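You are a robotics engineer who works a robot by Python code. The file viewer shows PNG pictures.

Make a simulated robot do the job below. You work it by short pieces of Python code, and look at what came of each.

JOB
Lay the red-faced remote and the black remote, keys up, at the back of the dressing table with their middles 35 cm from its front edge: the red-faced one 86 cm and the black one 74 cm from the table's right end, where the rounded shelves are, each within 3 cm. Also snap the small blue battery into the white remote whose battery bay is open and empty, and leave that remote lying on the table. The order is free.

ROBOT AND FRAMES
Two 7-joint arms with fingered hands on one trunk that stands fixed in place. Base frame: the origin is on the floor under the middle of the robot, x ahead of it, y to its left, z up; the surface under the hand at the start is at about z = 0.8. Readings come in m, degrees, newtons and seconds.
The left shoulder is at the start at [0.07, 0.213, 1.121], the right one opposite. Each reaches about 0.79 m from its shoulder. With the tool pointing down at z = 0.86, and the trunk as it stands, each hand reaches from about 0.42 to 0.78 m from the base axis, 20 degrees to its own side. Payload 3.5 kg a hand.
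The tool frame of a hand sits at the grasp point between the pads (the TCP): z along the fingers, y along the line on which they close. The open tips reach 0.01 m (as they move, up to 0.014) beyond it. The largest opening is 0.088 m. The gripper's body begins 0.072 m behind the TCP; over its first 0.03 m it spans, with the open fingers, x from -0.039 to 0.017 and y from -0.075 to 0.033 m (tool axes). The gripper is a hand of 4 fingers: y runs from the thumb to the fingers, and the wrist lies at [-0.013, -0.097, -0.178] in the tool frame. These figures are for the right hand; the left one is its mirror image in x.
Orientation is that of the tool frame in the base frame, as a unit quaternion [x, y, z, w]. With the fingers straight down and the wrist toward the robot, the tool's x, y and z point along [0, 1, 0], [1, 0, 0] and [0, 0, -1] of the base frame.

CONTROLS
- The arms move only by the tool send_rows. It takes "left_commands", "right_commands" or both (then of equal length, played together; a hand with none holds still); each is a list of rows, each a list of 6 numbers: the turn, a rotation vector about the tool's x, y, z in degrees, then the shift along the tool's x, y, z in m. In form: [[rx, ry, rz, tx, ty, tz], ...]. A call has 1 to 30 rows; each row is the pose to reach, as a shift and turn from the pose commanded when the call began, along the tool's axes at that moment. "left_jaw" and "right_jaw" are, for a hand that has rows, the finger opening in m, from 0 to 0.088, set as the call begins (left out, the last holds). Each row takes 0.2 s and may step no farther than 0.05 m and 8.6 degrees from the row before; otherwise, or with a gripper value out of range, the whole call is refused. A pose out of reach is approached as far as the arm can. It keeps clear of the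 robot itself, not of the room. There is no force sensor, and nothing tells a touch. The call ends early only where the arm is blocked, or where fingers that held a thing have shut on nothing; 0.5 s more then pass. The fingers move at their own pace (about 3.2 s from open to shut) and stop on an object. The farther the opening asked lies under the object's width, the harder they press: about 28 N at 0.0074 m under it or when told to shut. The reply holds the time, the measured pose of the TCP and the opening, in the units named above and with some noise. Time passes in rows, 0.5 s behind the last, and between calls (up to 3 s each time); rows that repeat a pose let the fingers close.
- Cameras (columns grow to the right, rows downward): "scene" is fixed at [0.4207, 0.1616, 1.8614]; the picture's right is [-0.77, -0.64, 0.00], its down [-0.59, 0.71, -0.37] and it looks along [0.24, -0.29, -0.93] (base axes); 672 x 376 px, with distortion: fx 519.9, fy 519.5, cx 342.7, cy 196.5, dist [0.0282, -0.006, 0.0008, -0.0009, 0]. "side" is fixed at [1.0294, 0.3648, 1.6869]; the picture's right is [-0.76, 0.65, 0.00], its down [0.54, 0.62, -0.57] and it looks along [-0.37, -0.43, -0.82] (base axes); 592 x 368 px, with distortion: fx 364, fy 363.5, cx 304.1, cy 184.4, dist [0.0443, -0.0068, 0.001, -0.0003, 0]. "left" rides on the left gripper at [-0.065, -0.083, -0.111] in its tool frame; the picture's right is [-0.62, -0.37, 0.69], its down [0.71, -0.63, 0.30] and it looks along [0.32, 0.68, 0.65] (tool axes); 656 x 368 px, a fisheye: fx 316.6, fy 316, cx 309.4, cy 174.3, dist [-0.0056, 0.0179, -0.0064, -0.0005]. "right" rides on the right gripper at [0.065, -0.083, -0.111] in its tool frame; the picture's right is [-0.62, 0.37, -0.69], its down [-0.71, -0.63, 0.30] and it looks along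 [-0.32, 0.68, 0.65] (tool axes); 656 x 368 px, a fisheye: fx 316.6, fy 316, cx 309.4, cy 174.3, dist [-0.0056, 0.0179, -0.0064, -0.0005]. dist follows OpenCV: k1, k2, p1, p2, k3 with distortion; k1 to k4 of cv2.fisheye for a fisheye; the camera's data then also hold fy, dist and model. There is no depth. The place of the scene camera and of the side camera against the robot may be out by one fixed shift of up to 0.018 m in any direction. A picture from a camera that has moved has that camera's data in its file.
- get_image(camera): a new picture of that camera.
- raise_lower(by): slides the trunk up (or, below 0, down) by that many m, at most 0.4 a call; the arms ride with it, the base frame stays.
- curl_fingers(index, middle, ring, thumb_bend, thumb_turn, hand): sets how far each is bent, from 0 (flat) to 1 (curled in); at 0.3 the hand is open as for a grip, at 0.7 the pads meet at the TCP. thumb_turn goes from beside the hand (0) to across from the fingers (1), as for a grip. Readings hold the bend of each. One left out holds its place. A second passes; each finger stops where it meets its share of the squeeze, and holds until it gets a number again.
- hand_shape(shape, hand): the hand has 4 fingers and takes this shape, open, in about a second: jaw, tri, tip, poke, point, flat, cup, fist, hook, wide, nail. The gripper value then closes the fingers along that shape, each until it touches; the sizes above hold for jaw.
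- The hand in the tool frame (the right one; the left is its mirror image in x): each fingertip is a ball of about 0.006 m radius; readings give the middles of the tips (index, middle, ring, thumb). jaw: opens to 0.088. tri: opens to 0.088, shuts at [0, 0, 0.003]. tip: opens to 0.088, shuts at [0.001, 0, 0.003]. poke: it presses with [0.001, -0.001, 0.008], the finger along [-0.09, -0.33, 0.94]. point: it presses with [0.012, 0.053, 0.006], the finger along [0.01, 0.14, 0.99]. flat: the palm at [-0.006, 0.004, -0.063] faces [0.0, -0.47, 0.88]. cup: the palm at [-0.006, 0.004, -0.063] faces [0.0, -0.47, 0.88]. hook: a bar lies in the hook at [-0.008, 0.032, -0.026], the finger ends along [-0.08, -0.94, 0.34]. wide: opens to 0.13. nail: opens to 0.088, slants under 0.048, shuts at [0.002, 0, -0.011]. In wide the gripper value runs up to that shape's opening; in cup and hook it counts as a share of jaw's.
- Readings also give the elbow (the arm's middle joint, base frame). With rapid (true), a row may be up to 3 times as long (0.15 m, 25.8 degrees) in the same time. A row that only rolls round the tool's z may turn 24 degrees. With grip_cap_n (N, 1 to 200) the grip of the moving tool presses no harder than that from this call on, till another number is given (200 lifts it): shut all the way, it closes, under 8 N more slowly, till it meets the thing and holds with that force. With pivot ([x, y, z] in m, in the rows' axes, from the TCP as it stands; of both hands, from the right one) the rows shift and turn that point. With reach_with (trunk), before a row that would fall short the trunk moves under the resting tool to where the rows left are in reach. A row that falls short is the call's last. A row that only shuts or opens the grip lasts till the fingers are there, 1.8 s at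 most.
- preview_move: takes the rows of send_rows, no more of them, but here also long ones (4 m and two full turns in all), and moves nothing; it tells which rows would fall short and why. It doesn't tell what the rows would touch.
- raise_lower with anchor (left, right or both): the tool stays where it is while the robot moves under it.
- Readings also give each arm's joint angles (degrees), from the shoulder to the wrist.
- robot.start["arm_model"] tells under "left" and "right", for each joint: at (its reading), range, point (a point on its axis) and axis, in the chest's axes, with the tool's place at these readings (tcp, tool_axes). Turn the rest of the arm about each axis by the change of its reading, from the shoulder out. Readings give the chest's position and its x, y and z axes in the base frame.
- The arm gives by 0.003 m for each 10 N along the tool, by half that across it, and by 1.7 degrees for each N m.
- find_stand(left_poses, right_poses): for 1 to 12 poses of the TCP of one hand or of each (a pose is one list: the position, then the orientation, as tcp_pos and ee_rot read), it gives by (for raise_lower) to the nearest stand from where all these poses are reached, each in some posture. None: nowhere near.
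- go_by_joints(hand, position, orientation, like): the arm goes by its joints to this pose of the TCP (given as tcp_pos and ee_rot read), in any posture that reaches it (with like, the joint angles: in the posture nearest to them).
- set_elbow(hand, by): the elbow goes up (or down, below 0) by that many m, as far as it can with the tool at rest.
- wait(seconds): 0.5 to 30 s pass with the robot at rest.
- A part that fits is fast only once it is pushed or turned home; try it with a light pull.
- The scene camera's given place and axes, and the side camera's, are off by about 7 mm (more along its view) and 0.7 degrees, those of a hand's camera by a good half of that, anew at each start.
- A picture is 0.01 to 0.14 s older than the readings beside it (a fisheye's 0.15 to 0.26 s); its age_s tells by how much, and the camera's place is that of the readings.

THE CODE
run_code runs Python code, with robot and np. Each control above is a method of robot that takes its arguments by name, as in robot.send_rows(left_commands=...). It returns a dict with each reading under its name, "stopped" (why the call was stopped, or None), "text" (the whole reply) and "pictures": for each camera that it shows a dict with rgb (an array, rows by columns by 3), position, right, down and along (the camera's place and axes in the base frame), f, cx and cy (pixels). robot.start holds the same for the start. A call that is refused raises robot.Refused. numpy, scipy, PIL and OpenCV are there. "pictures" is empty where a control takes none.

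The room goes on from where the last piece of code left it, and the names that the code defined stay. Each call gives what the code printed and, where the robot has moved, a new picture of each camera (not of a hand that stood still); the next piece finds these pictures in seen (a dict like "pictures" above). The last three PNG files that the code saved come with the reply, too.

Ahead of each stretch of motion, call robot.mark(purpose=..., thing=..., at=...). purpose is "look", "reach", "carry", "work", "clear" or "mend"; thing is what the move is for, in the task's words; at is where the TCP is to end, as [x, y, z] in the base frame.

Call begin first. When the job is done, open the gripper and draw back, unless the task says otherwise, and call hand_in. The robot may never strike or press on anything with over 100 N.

Request:
begin()

```text
The code runs in /workdir/runs/start0.
time: 0.0
left_tcp_pos: [0.556, 0.0792, 1.0098]
left_ee_rot: [0.707, 0.707, -0.001, -0.001]
left_opening: 0.0875
left_shape: jaw
left_bend: [0.3, 0.3, 0.3, 0.3, 0.97]
left_fingertips: [[-0.005, 0.0489, 0.0018], [0.0091, 0.0497, 0.0034], [0.0226, 0.0496, 0.0002], [-0.0001, -0.0505, 0.0018]]
left_joint angles: [143.1, 7.2, 38.8, 101.3, 39.3, -7.3, -0.1]
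left_elbow: [0.2671, 0.2316, 1.3408]
right_tcp_pos: [0.4652, -0.2998, 1.093]
right_ee_rot: [0.707, 0.707, 0.0, -0.001]
right_opening: 0.0876
right_shape: jaw
right_bend: [0.3, 0.3, 0.3, 0.3, 0.97]
right_fingertips: [[0.0052, 0.0484, 0.0024], [-0.0086, 0.0495, 0.0033], [-0.0229, 0.0505, -0.0001], [0.0003, -0.0501, 0.0008]]
right_joint angles: [170.0, -8.7, -33.3, 118.8, -31.0, -18.7, -7.9]
right_elbow: [0.1431, -0.1842, 1.405]
trunk travel left (down, up): [-0.684, 0.156]
chest position: [0.0033, -0.0018, 1.1213]
chest axes: [[1.0, -0.0002, -0.0028], [0.0002, 1.0, 0.0004], [0.0028, -0.0004, 1.0]]
at 0 s; pictures: scene, right, left, side
```

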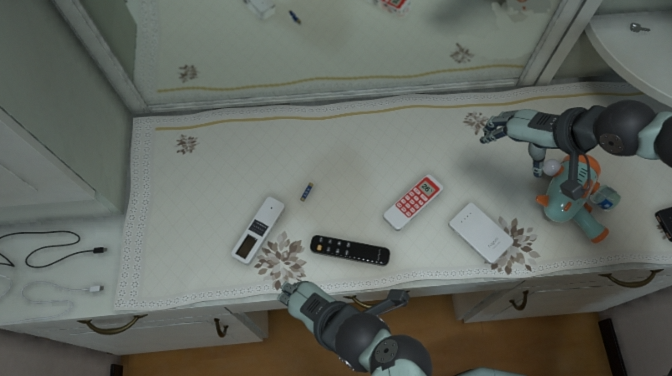

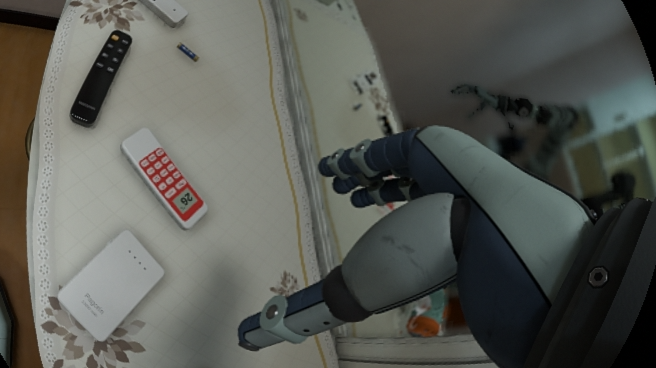

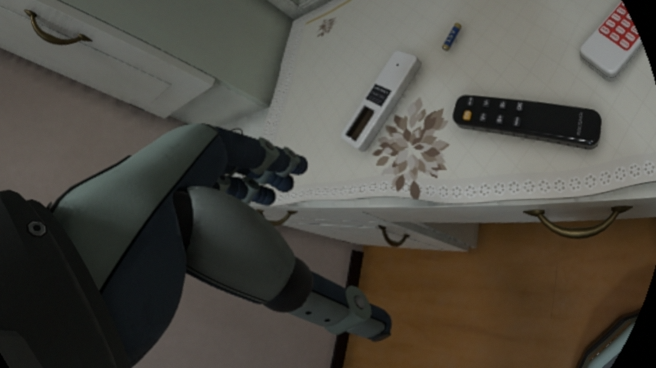

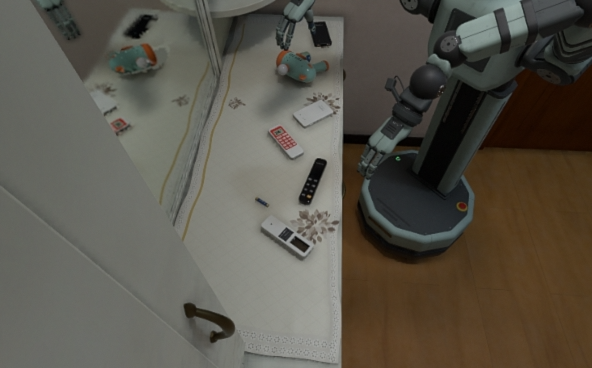

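```python
import cv2, json
from PIL import Image
S=robot.start
print(S.keys())
P=S['pictures']
for k,v in P.items():
    print(k,{a:(b if a!='rgb' else b.shape) for a,b in v.items()})
print(json.dumps(S['arm_model'],default=str))
def save(img,name,scale=2,crop=None):
    a=img
    if crop: a=img[crop[1]:crop[3],crop[0]:crop[2]]
    a=cv2.resize(np.ascontiguousarray(a),None,fx=scale,fy=scale,interpolation=cv2.INTER_CUBIC)
    Image.fromarray(a).save(name)
save(P['scene']['rgb'],'a.png',2.5)
save(P['side']['rgb'],'b.png',2.5)
save(P['left']['rgb'],'c.png',4,(300,0,656,220))
```

```text
dict_keys(['stopped', 'text', 'time', 'left_tcp_pos', 'left_ee_rot', 'left_opening', 'left_shape', 'left_bend', 'left_fingertips', 'left_joint angles', 'left_elbow', 'right_tcp_pos', 'right_ee_rot', 'right_opening', 'right_shape', 'right_bend', 'right_fingertips', 'right_joint angles', 'right_elbow', 'trunk travel left (down, up)', 'chest position', 'chest axes', 'pictures', 'arm_model'])
scene {'position': array([0.4207, 0.1616, 1.8614]), 'right': array([-0.7678, -0.6406,  0.    ]), 'down': array([-0.5943,  0.7123, -0.3734]), 'along': array([ 0.2392, -0.2867, -0.9277]), 'f': 519.9, 'cx': 342.7, 'cy': 196.5, 'fy': 519.5, 'dist': array([ 0.0282, -0.006 ,  0.0008, -0.0009,  0.    ]), 'model': 'radial', 'age_s': 0.021, 'rgb': (376, 672, 3)}
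right {'position': array([ 0.3823, -0.2355,  1.2047]), 'right': array([ 0.3687, -0.6199,  0.6927]), 'down': array([-0.6304, -0.7144, -0.3037]), 'along': array([ 0.6831, -0.3248, -0.6541]), 'f': 316.6, 'cx': 309.4, 'cy': 174.3, 'fy': 316.0, 'dist': array([-0.0056,  0.0179, -0.0064, -0.0005]), 'model': 'fisheye', 'age_s': 0.227, 'rgb': (368, 656, 3)}
left {'position': array([0.4733, 0.0135, 1.1213]), 'right': array([-0.3696, -0.6198, -0.6923]), 'down': array([-0.6302,  0.7147, -0.3034]), 'along': array([ 0.6829,  0.3241, -0.6548]), 'f': 316.6, 'cx': 309.4, 'cy': 174.3, 'fy': 316.0, 'dist': array([-0.0056,  0.0179, -0.0064, -0.0005]), 'model': 'fisheye', 'age_s': 0.23, 'rgb': (368, 656, 3)}
side {'position': array([1.0294, 0.3648, 1.6869]), 'right': array([-0.7558,  0.6549,  0.    ]), 'down': array([ 0.5402,  0.6234, -0.5653]), 'along': array([-0.3702, -0.4272, -0.8249]), 'f': 364.0, 'cx': 304.1, 'cy': 184.4, 'fy': 363.5, 'dist': array([ 0.0443, -0.0068,  0.001 , -0.0003,  0.    ]), 'model': 'radial', 'age_s': 0.034, 'rgb': (368, 592, 3)}
{"left": {"at": [143.12, 7.24, 38.76, 101.26, 39.34, -7.26, -0.15], "range": [[-66.0, 170.0], [-23.0, 147.0], [-147.0, 147.0], [2.0, 144.0], [-84.0, 84.0], [-115.0, 115.0], [-172.0, 172.0]], "point": [[0.0669, 0.1459, 0.0003], [0.0669, 0.2134, 0.0003], [0.1194, 0.2245, 0.0707], [0.2613, 0.2327, 0.2232], [0.4024, 0.0923, 0.1216], [0.4531, 0.0923, 0.07], [0.4864, 0.0923, 0.0263]], "axis": [[0.0, -1.0, 0.0004], [-0.8016, 0.0002, 0.5979], [-0.5931, -0.1264, -0.7951], [0.443, 0.7734, -0.4534], [0.713, 0.0027, 0.7012], [0.0019, -1.0, 0.0019], [-0.6054, 0.0004, 0.7959]], "slides": [false, false, false, false, false, false, false], "tcp": [0.5508, 0.0796, -0.1073], "tool_axes": [[0.0002, 1.0, -0.0004], [1.0, -0.0002, 0.0045], [0.0045, -0.0004, -1.0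]]}, "right": {"at": [169.98, -8.65, -33.27, 118.82, -30.96, -18.73, -7.87], "range": [[-66.0, 170.0], [-23.0, 147.0], [-147.0, 147.0], [2.0, 144.0], [-84.0, 84.0], [-115.0, 115.0], [-172.0, 172.0]], "point": [[0.0669, -0.1449, 0.0004], [0.0669, -0.2124, 0.0004], [0.0819, -0.1991, 0.0867], [0.1411, -0.1836, 0.2861], [0.3016, -0.3088, 0.1939], [0.3614, -0.312, 0.1533], [0.3947, -0.312, 0.1095]], "axis": [[0.0, -1.0, 0.0004], [0.9852, -0.0001, -0.1713], [0.1694, 0.1509, 0.9739], [0.519, 0.8264, -0.2183], [-0.5522, 0.1293, -0.8236], [-0.1094, -0.9906, -0.0821], [0.6054, -0.0009, -0.7959]], "slides": [false, false, false, false, false, false, false], "tcp": [0.4591, -0.2996, -0.0241], "tool_axes": [[0.0005, 1.0, -0.0007], [1.0, -0.0005, 0.0045], [0.0045, -0.0007, -1.0]]}}
at 0 s; pictures: a.png, b.png, c.png
```

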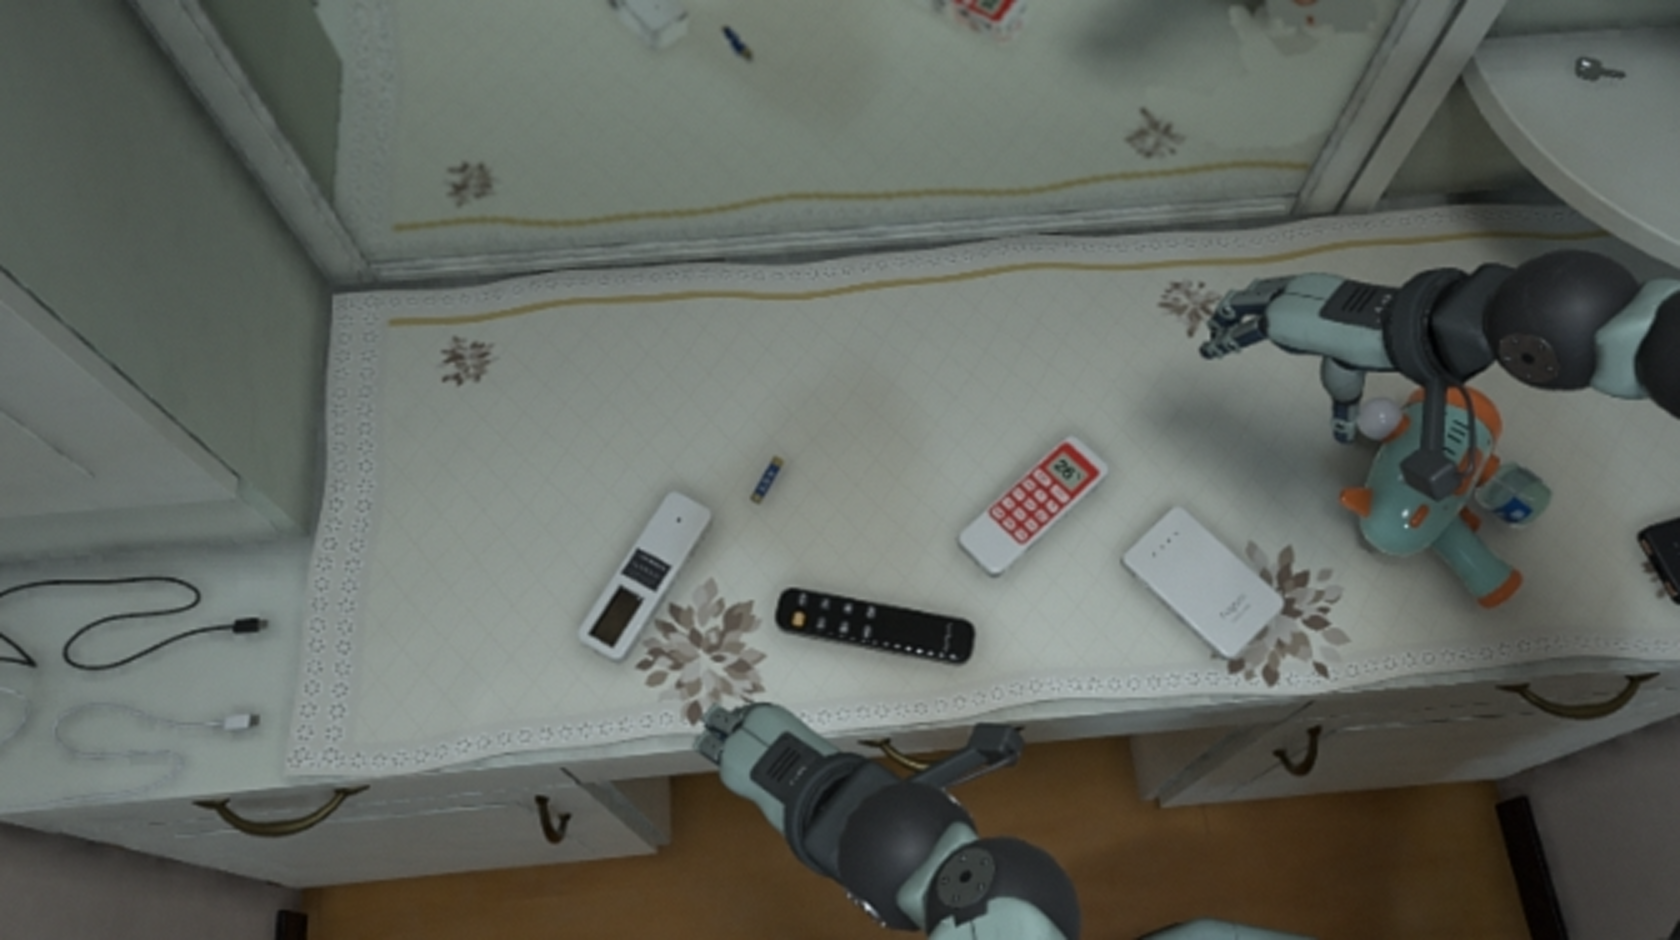

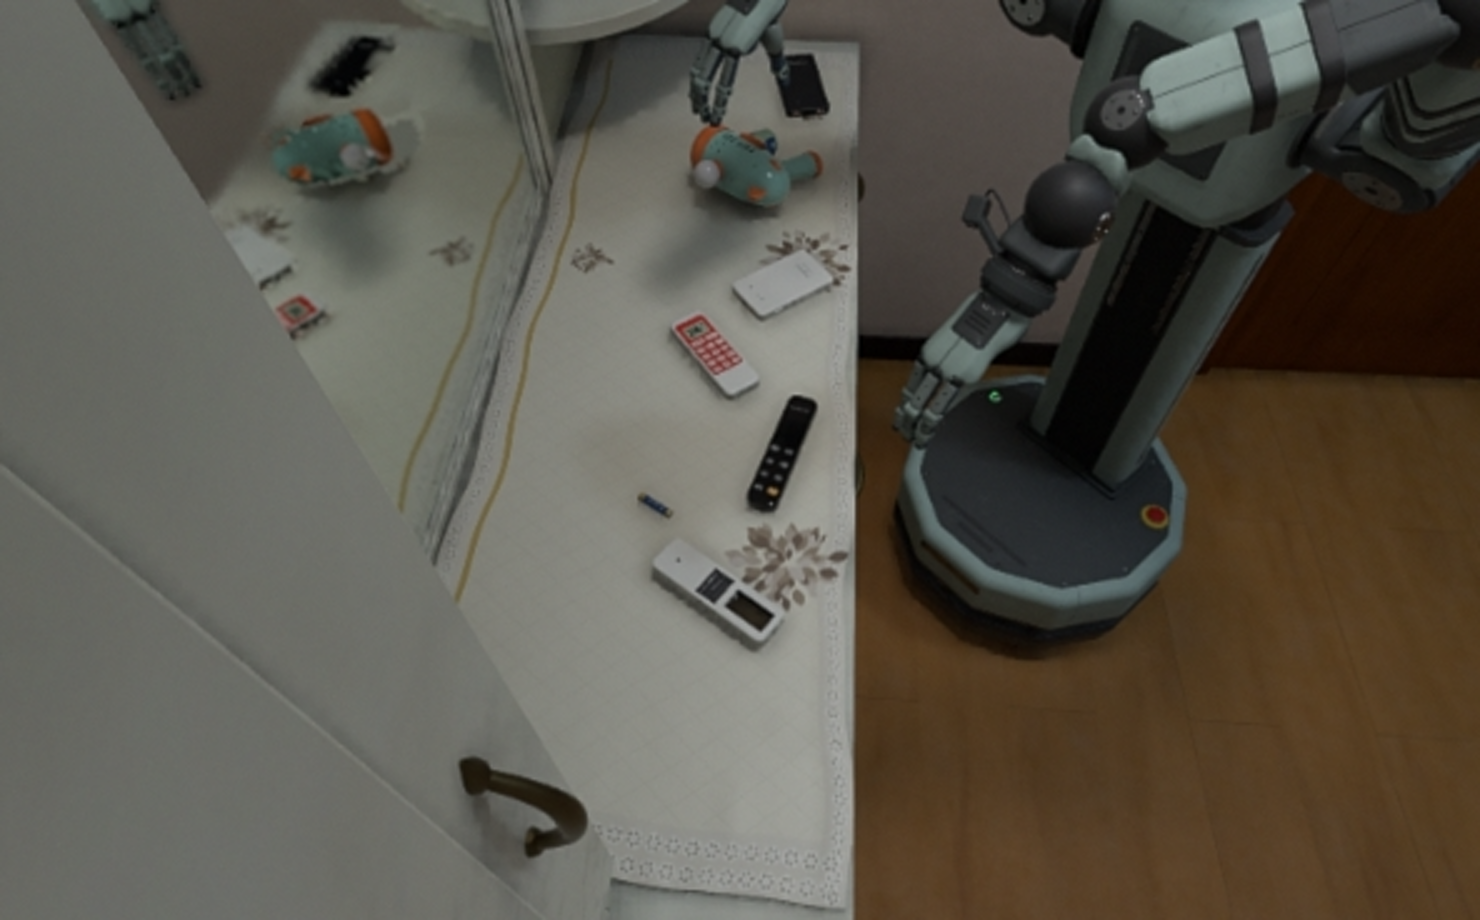

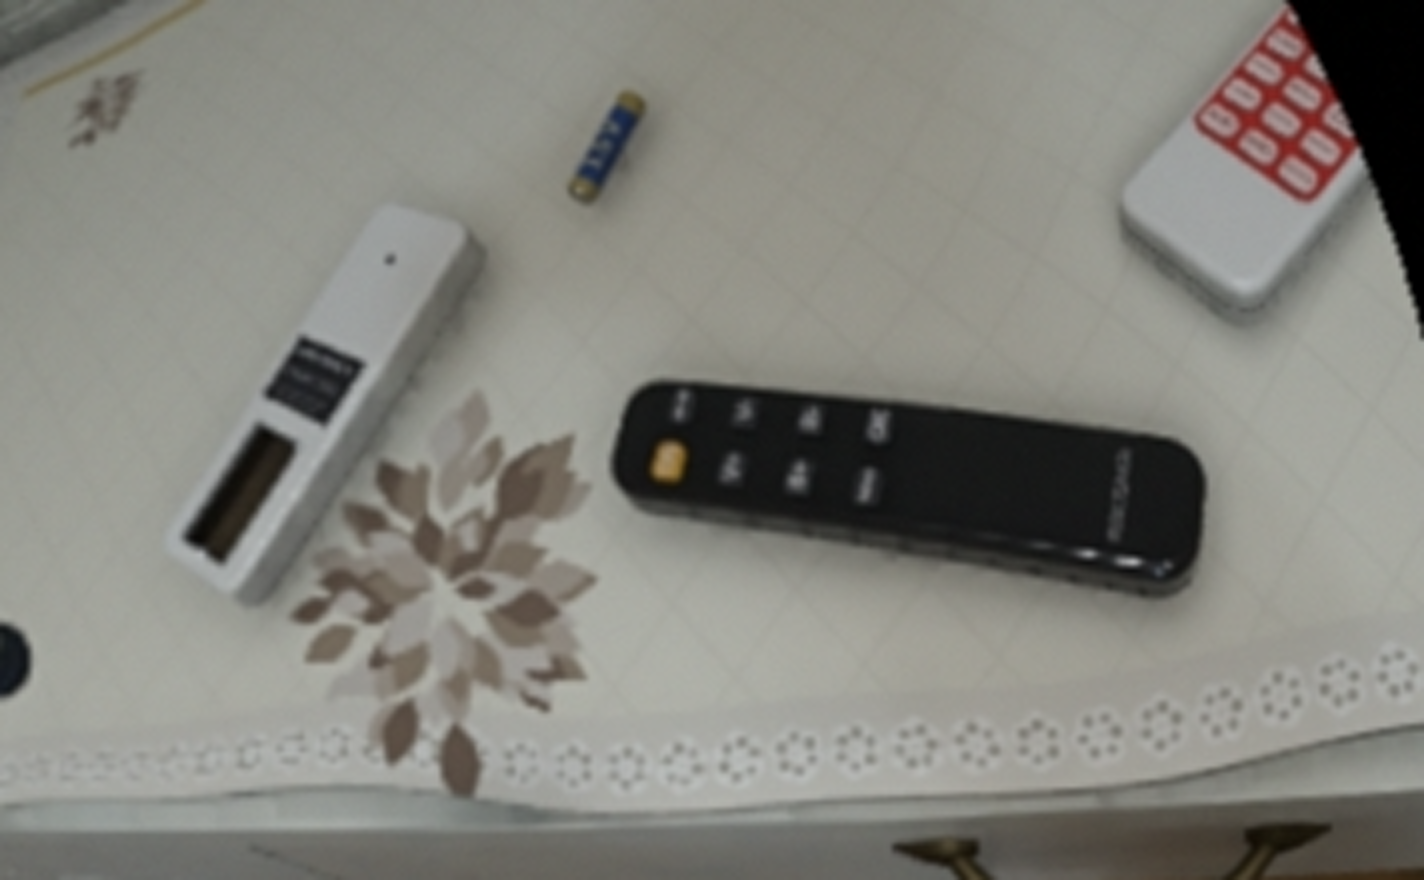

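```python
from scipy.spatial.transform import Rotation as Rot
def camR(c):
    R=np.array([c['right'],c['down'],c['along']],float).T
    u,s,vt=np.linalg.svd(R); return u@vt
def proj(c,X):
    X=np.asarray(X,float); sh=X.shape[:-1]; X=X.reshape(-1,3)
    p=(X-c['position'])@camR(c); d=c['dist']
    if c['model']=='fisheye':
        r=np.hypot(p[:,0],p[:,1])+1e-12; th=np.arctan2(r,p[:,2])
        td=th*(1+d[0]*th**2+d[1]*th**4+d[2]*th**6+d[3]*th**8)
        td=np.where(th>1.45,10,td)
        x=p[:,0]/r*td; y=p[:,1]/r*td
    else:
        a=p[:,0]/p[:,2]; b=p[:,1]/p[:,2]; r2=a*a+b*b
        k=1+d[0]*r2+d[1]*r2**2+d[4]*r2**3
        k=np.where((r2>3)|(p[:,2]<0),100,k)
        x=a*k+2*d[2]*a*b+d[3]*(r2+2*a*a); y=b*k+d[2]*(r2+2*b*b)+2*d[3]*a*b
    return np.stack([c['f']*x+c['cx'],c['fy']*y+c['cy']],-1).reshape(sh+(2,))
def ray(c,uv):
    uv=np.asarray(uv,float).reshape(-1,1,2)
    K=np.array([[c['f'],0,c['cx']],[0,c['fy'],c['cy']],[0,0,1]])
    if c['model']=='fisheye':
        x=(uv[:,0,0]-c['cx'])/c['f']; y=(uv[:,0,1]-c['cy'])/c['fy']; td=np.hypot(x,y)+1e-12; th=td.copy(); d=c['dist']
        for i in range(20): th=td/(1+d[0]*th**2+d[1]*th**4+d[2]*th**6+d[3]*th**8)
        v=np.stack([x/td*np.sin(th),y/td*np.sin(th),np.cos(th)],-1)
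    else:
        n=cv2.undistortPoints(uv,K,np.array(c['dist'],float))[:,0]
        v=np.c_[n,np.ones(len(n))]; v/=np.linalg.norm(v,axis=1)[:,None]
    return v@camR(c).T
def onz(c,uv,z):
    r=ray(c,uv); t=(z-c['position'][2])/r[:,2]
    return (c['position']+r*t[:,None]).squeeze()
def tri(obs):
    A=np.zeros((3,3));b=np.zeros(3)
    for c,uv in obs:
        r=ray(c,uv)[0]; M=np.eye(3)-np.outer(r,r); A+=M; b+=M@c['position']
    X=np.linalg.solve(A,b)
    return X,[np.round(proj(c,X)-uv,1) for c,uv in obs]
def avg(cam,n=8):
    ims=[]
    for i in range(n):
        r=robot.get_image(camera=cam); c=r['pictures'][cam]; ims.append(c['rgb'].astype(np.float32))
    c=dict(c); c['rgb']=np.clip(np.mean(ims,0)+.5,0,255).astype(np.uint8); return c
np.set_printoptions(precision=4,suppress=True,linewidth=150)
C0={k:avg(k,6) for k in ['scene','side','left','right']}
def ortho(c,o,ex,ey,w,h,res,z):
    i,j=np.meshgrid(np.arange(w),np.arange(h))
    X=np.zeros((h,w,3)); X[...,:2]=np.array(o)[:2]+i[...,None]*res*np.array(ex)[:2]+j[...,None]*res*np.array(ey)[:2]; X[...,2]=z
    uv=proj(c,X).astype(np.float32)
    return cv2.remap(c['rgb'],uv[...,0],uv[...,1],cv2.INTER_CUBIC)
print(tri([(C0['scene'],(766/2.5-.3,480/2.5-.3)),(C0['side'],(655/2.5-.3,505/2.5-.3)),(C0['left'],(300+607/4-.4,147/4-.4)),(C0['right'],(188,52))]))
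print(onz(C0['side'],[(343.5,17),(342.5,150),(341,360),(250,13.5)],0.8))
save(C0['right']['rgb'],'a.png',2.5)
save(C0['side']['rgb'],'b.png',6,(170,0,400,130))
save(C0['left']['rgb'],'c.png',2.5)
print(robot.get_image(camera='left')['text'])
```

```text
(array([ 0.7636, -0.1184,  0.8124]), [array([-1.8, -0.5]), array([1.4, 0.3]), array([ 1.8, -1.9]), array([0.3, 0.7])])
[[-0.0634 -0.6396  0.8   ]
 [ 0.4534 -0.1148  0.8   ]
 [ 0.8771  0.3131  0.8   ]
 [ 0.2226 -0.9212  0.8   ]]
taken
at 0 s; pictures: a.png, b.png, c.png
```

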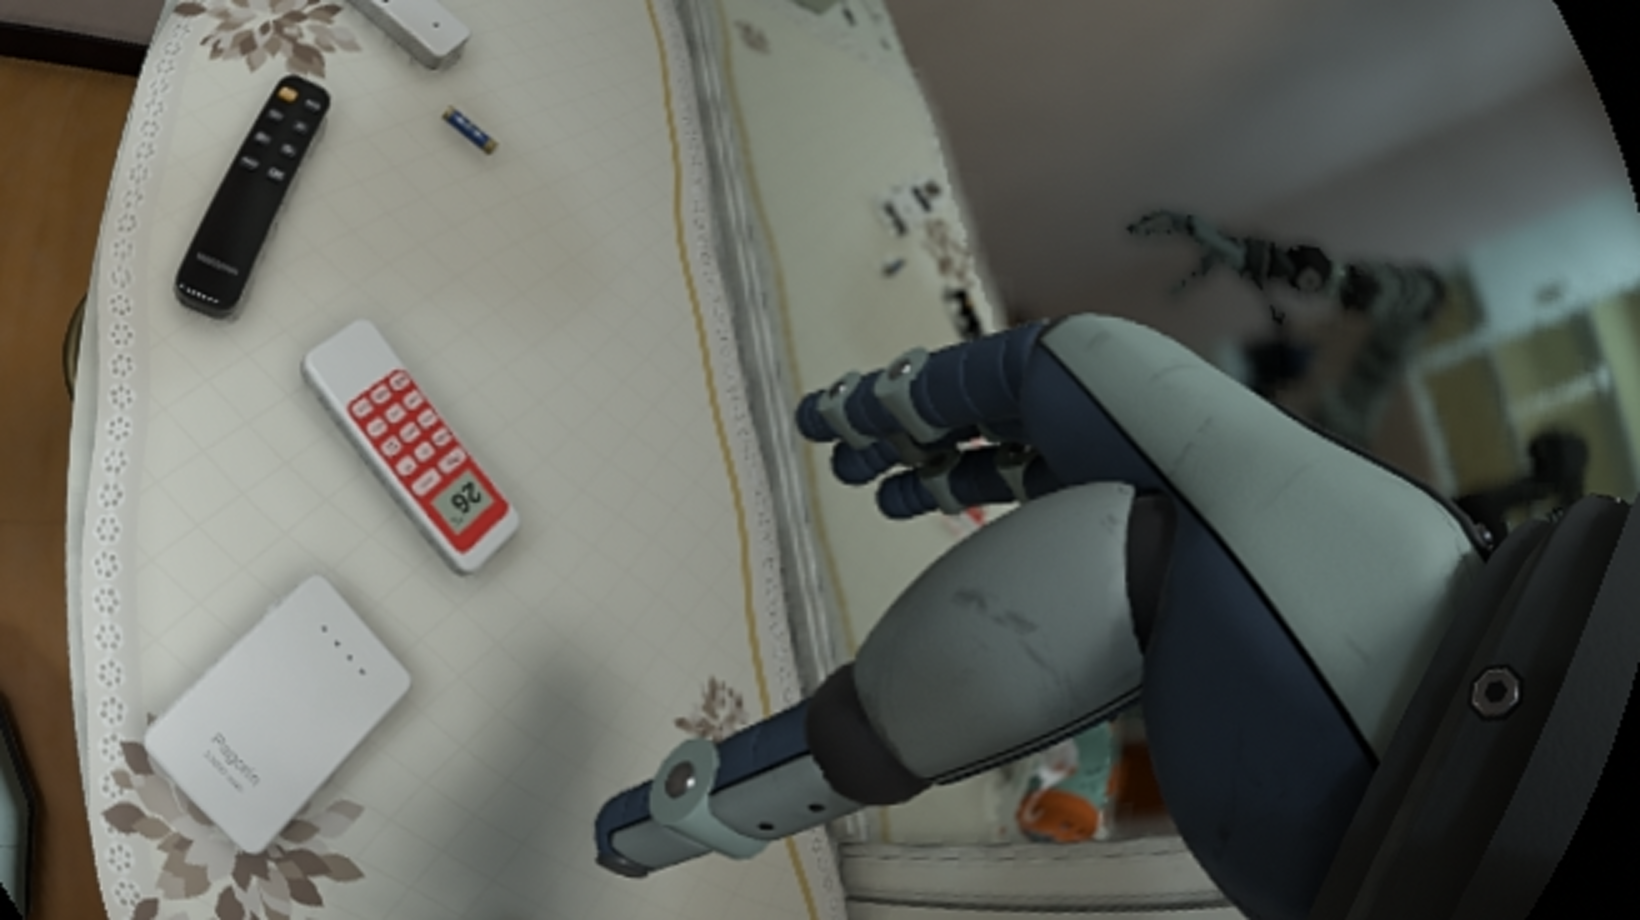

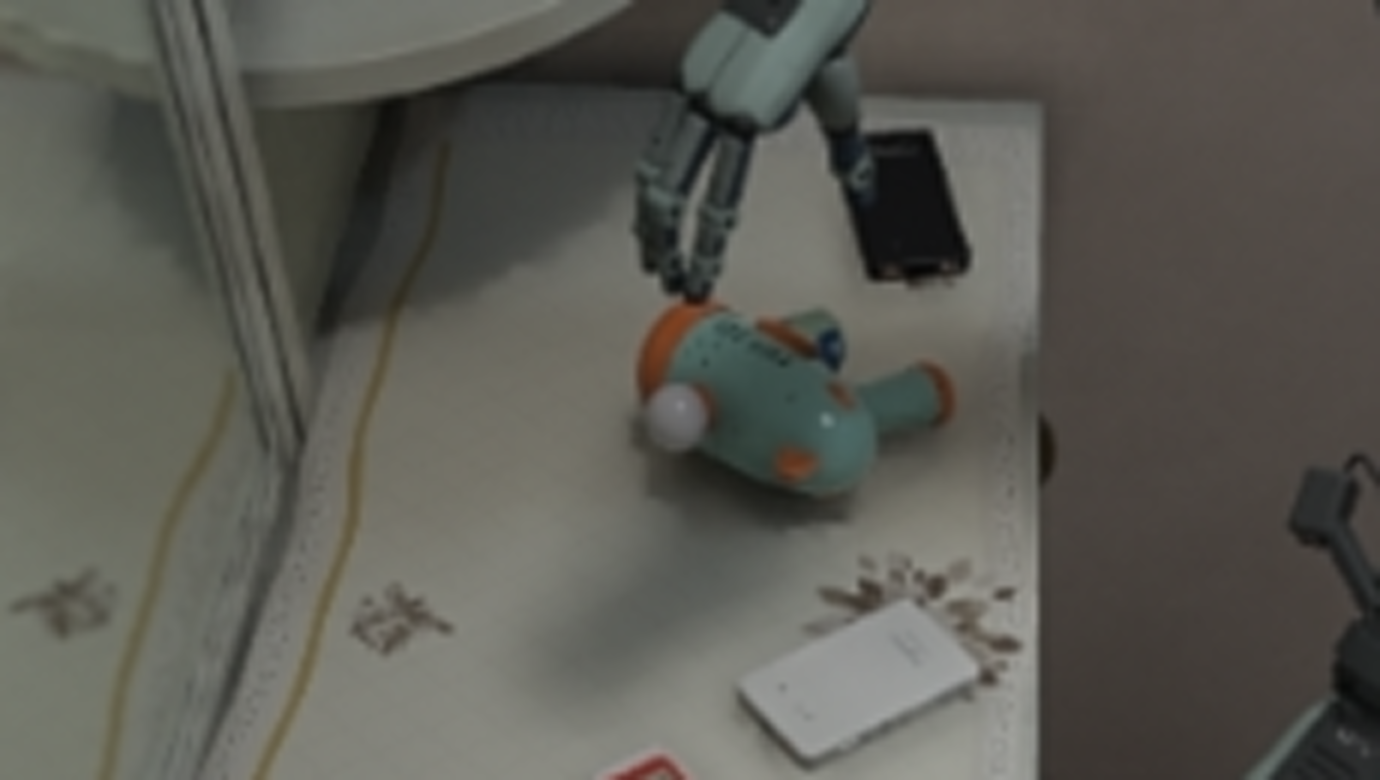

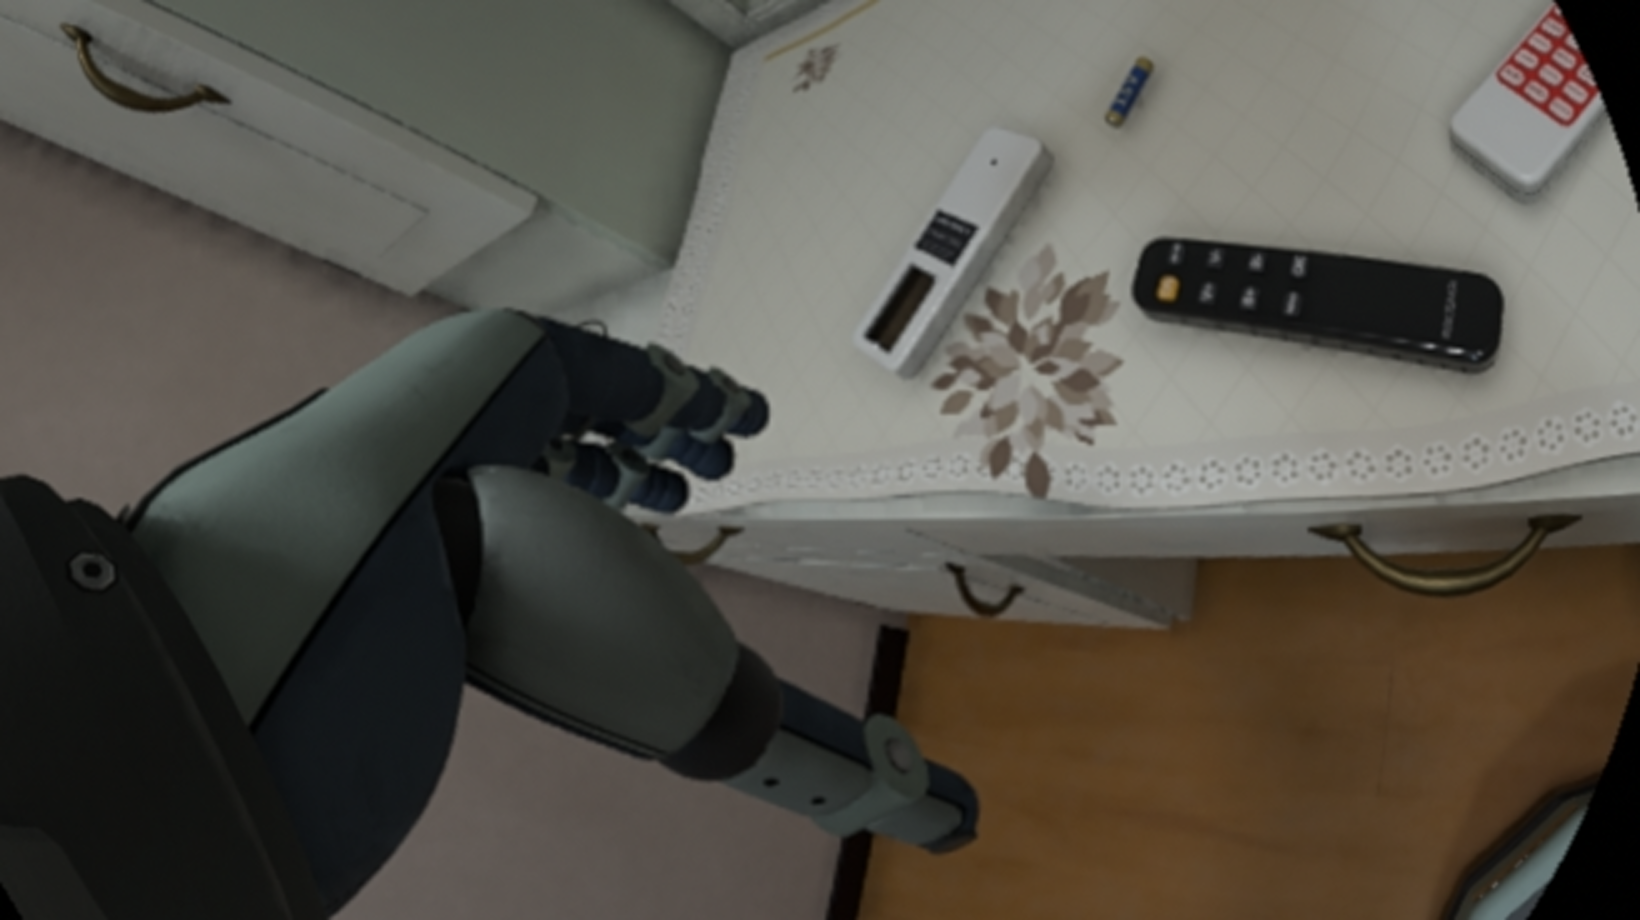

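```python
O=np.array([-0.0634,-0.6396]); a=np.radians(45.3); U=np.array([np.cos(a),np.sin(a)]); V=np.array([np.sin(a),-np.cos(a)])
def T2B(u,v): return O+u*U+v*V
def B2T(p): p=np.asarray(p)[...,:2]-O; return np.stack([p@U,p@V],-1)
def topv(c,z,u1=1.4,u0=-0.05,v0=-0.05,v1=0.55,res=0.001,grid=0.1):
    w=int((u1-u0)/res);h=int((v1-v0)/res)
    im=ortho(c,T2B(u1,v1),-U,-V,w,h,res,z).copy()
    if grid:
        for u in np.arange(np.ceil(u0/grid)*grid,u1,grid):
            for v in np.arange(np.ceil(v0/grid)*grid,v1,grid):
                cv2.drawMarker(im,(int(round((u1-u)/res)),int(round((v1-v)/res))),(0,255,255),cv2.MARKER_CROSS,7,1)
            cv2.putText(im,'%.2f'%u,(int((u1-u)/res)-15,12),0,0.4,(255,255,0))
        for v in np.arange(np.ceil(v0/grid)*grid,v1,grid): cv2.putText(im,'%.2f'%v,(2,int((v1-v)/res)+4),0,0.4,(255,255,0))
    return im
Image.fromarray(np.vstack([topv(C0['scene'],0.803),topv(C0['side'],0.803)])).save('a.png')
Image.fromarray(np.vstack([topv(C0['left'],0.803),topv(C0['right'],0.803)])).save('b.png')
```

```text
at 0 s; pictures: a.png, b.png
```

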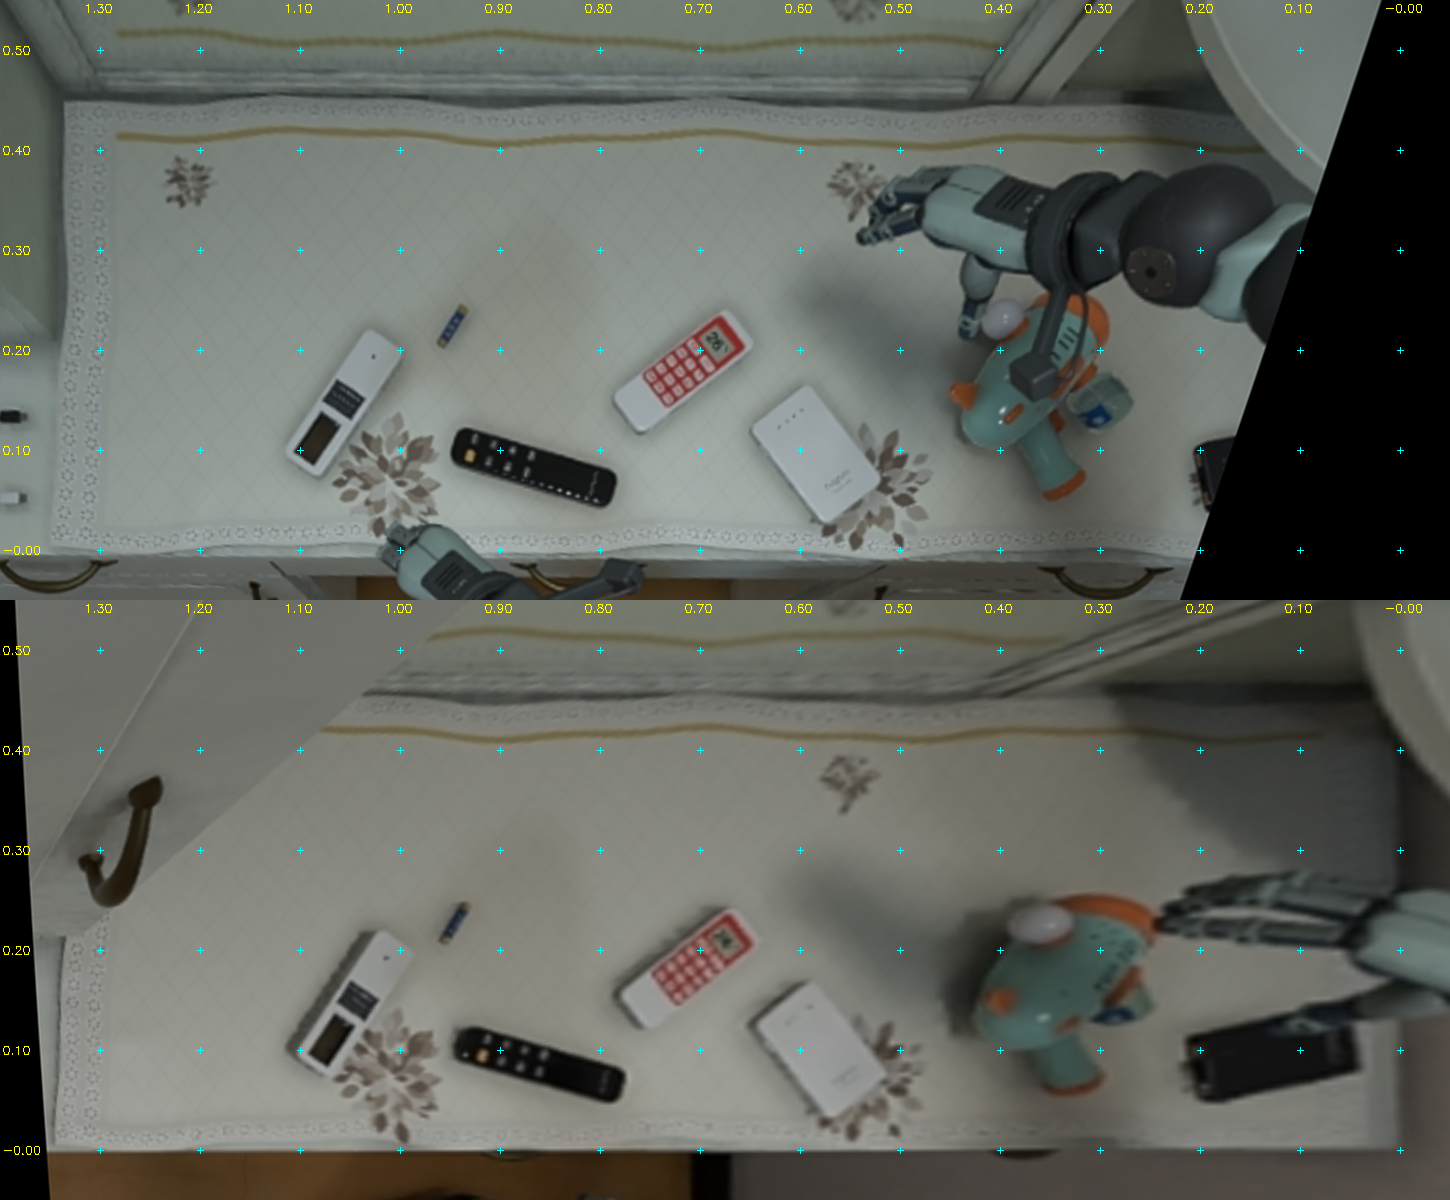

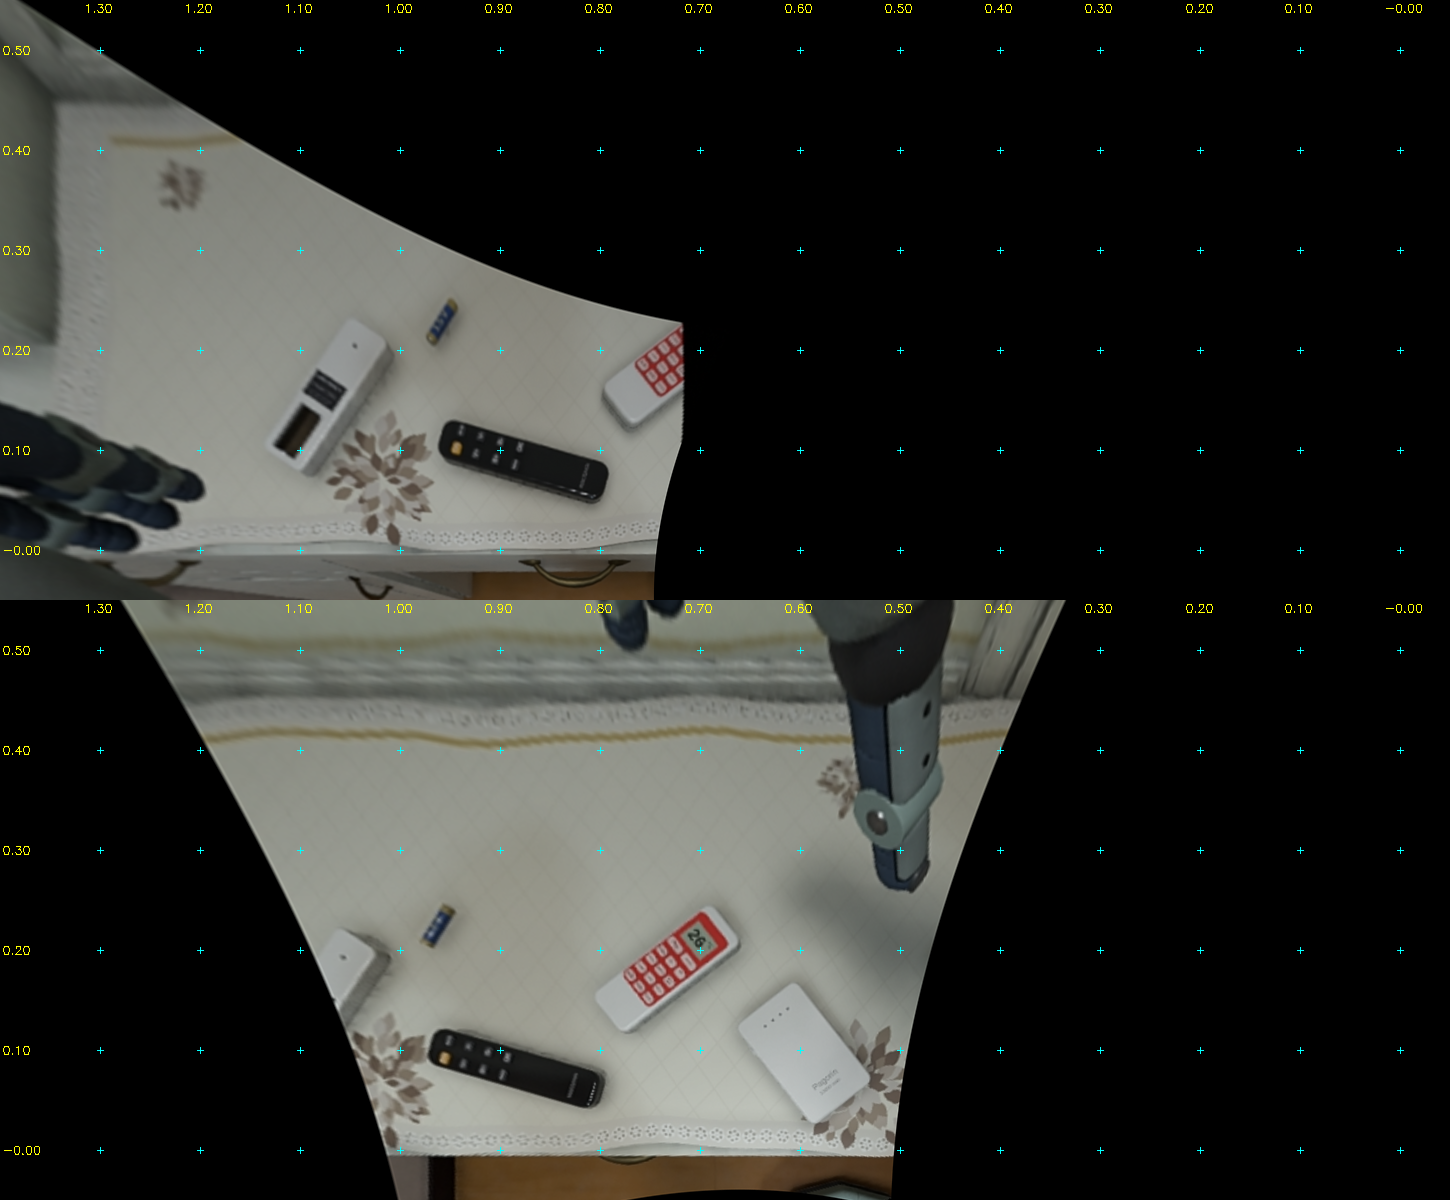

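```python
from scipy.optimize import least_squares, minimize
AM=S['arm_model']
def fk(hand,q,full=False):
    m=AM[hand]; R=np.eye(3); t=np.zeros(3); pts=[]; axs=[]
    for i in range(7):
        p=np.array(m['point'][i]); ax=np.array(m['axis'][i]); ax=ax/np.linalg.norm(ax)
        pts.append(R@p+t); axs.append(R@ax)
        Ri=cv2.Rodrigues(ax*np.radians(q[i]-m['at'][i]))[0]
        t=t+R@(p-Ri@p); R=R@Ri
    Rt=R@np.array(m['tool_axes']).T; pt=R@np.array(m['tcp'])+t
    return (pt,Rt,np.array(pts),np.array(axs)) if full else (pt,Rt)
Rd=np.array([[0,1,0],[1,0,0],[0,0,-1.]]).T
def ori(head,pitch=0,lean=0):
    # head: direction of tool y; pitch>0: fingers point forward (wrist back); lean>0: wrist toward tool +x
    return Rot.from_euler('z',head,degrees=True).as_matrix()@Rd@Rot.from_euler('x',-pitch,degrees=True).as_matrix()@Rot.from_euler('y',-lean,degrees=True).as_matrix()
print(ori(0,20,0)[:,2],ori(0,0,20)[:,2])
def pose(p,R): return list(map(float,p))+list(map(float,Rot.from_matrix(R).as_quat()))
def fs(hand,*ps):
    r=robot.find_stand(**{hand+'_poses':[pose(p,R) for p,R in ps]}); return r
print(fs('right',([0.768,-0.119,0.81],ori(13,0))))
for pt in [0,5,10,15,20,25,30,40]:
    print(pt,[fs(h,(p,ori(hd,pt))).get('by') for h,p,hd in [('right',[0.768,-0.119,0.81],13),('right',[0.775,0.051,0.83],13),('left',[0.775,0.051,0.83],13),('left',[0.775,0.051,0.83],-13),('right',[0.79,-0.274,0.81],0),('right',[0.706,-0.36,0.81],0)]])
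save(C0['left']['rgb'],'a.png',10,(335,15,475,160))
save(C0['scene']['rgb'],'b.png',11,(222,175,325,272))
save(C0['side']['rgb'],'c.png',14,(248,190,322,265))
```

```text
[ 0.342   0.     -0.9397] [ 0.     -0.342  -0.9397]
{'stopped': None, 'text': 'by: None', 'by': None, 'pictures': {}}
0 [None, None, None, None, None, None]
5 [None, None, None, None, None, -0.1]
10 [None, None, None, None, None, -0.1]
15 [None, None, None, None, None, -0.1]
20 [-0.1, None, None, None, None, -0.2]
25 [-0.2, None, None, -0.2, -0.2, -0.2]
30 [-0.2, None, None, -0.2, -0.2, -0.2]
40 [-0.2, None, -0.2, -0.2, -0.2, -0.2]
at 0 s; pictures: scene, side, a.png, b.png, c.png
```

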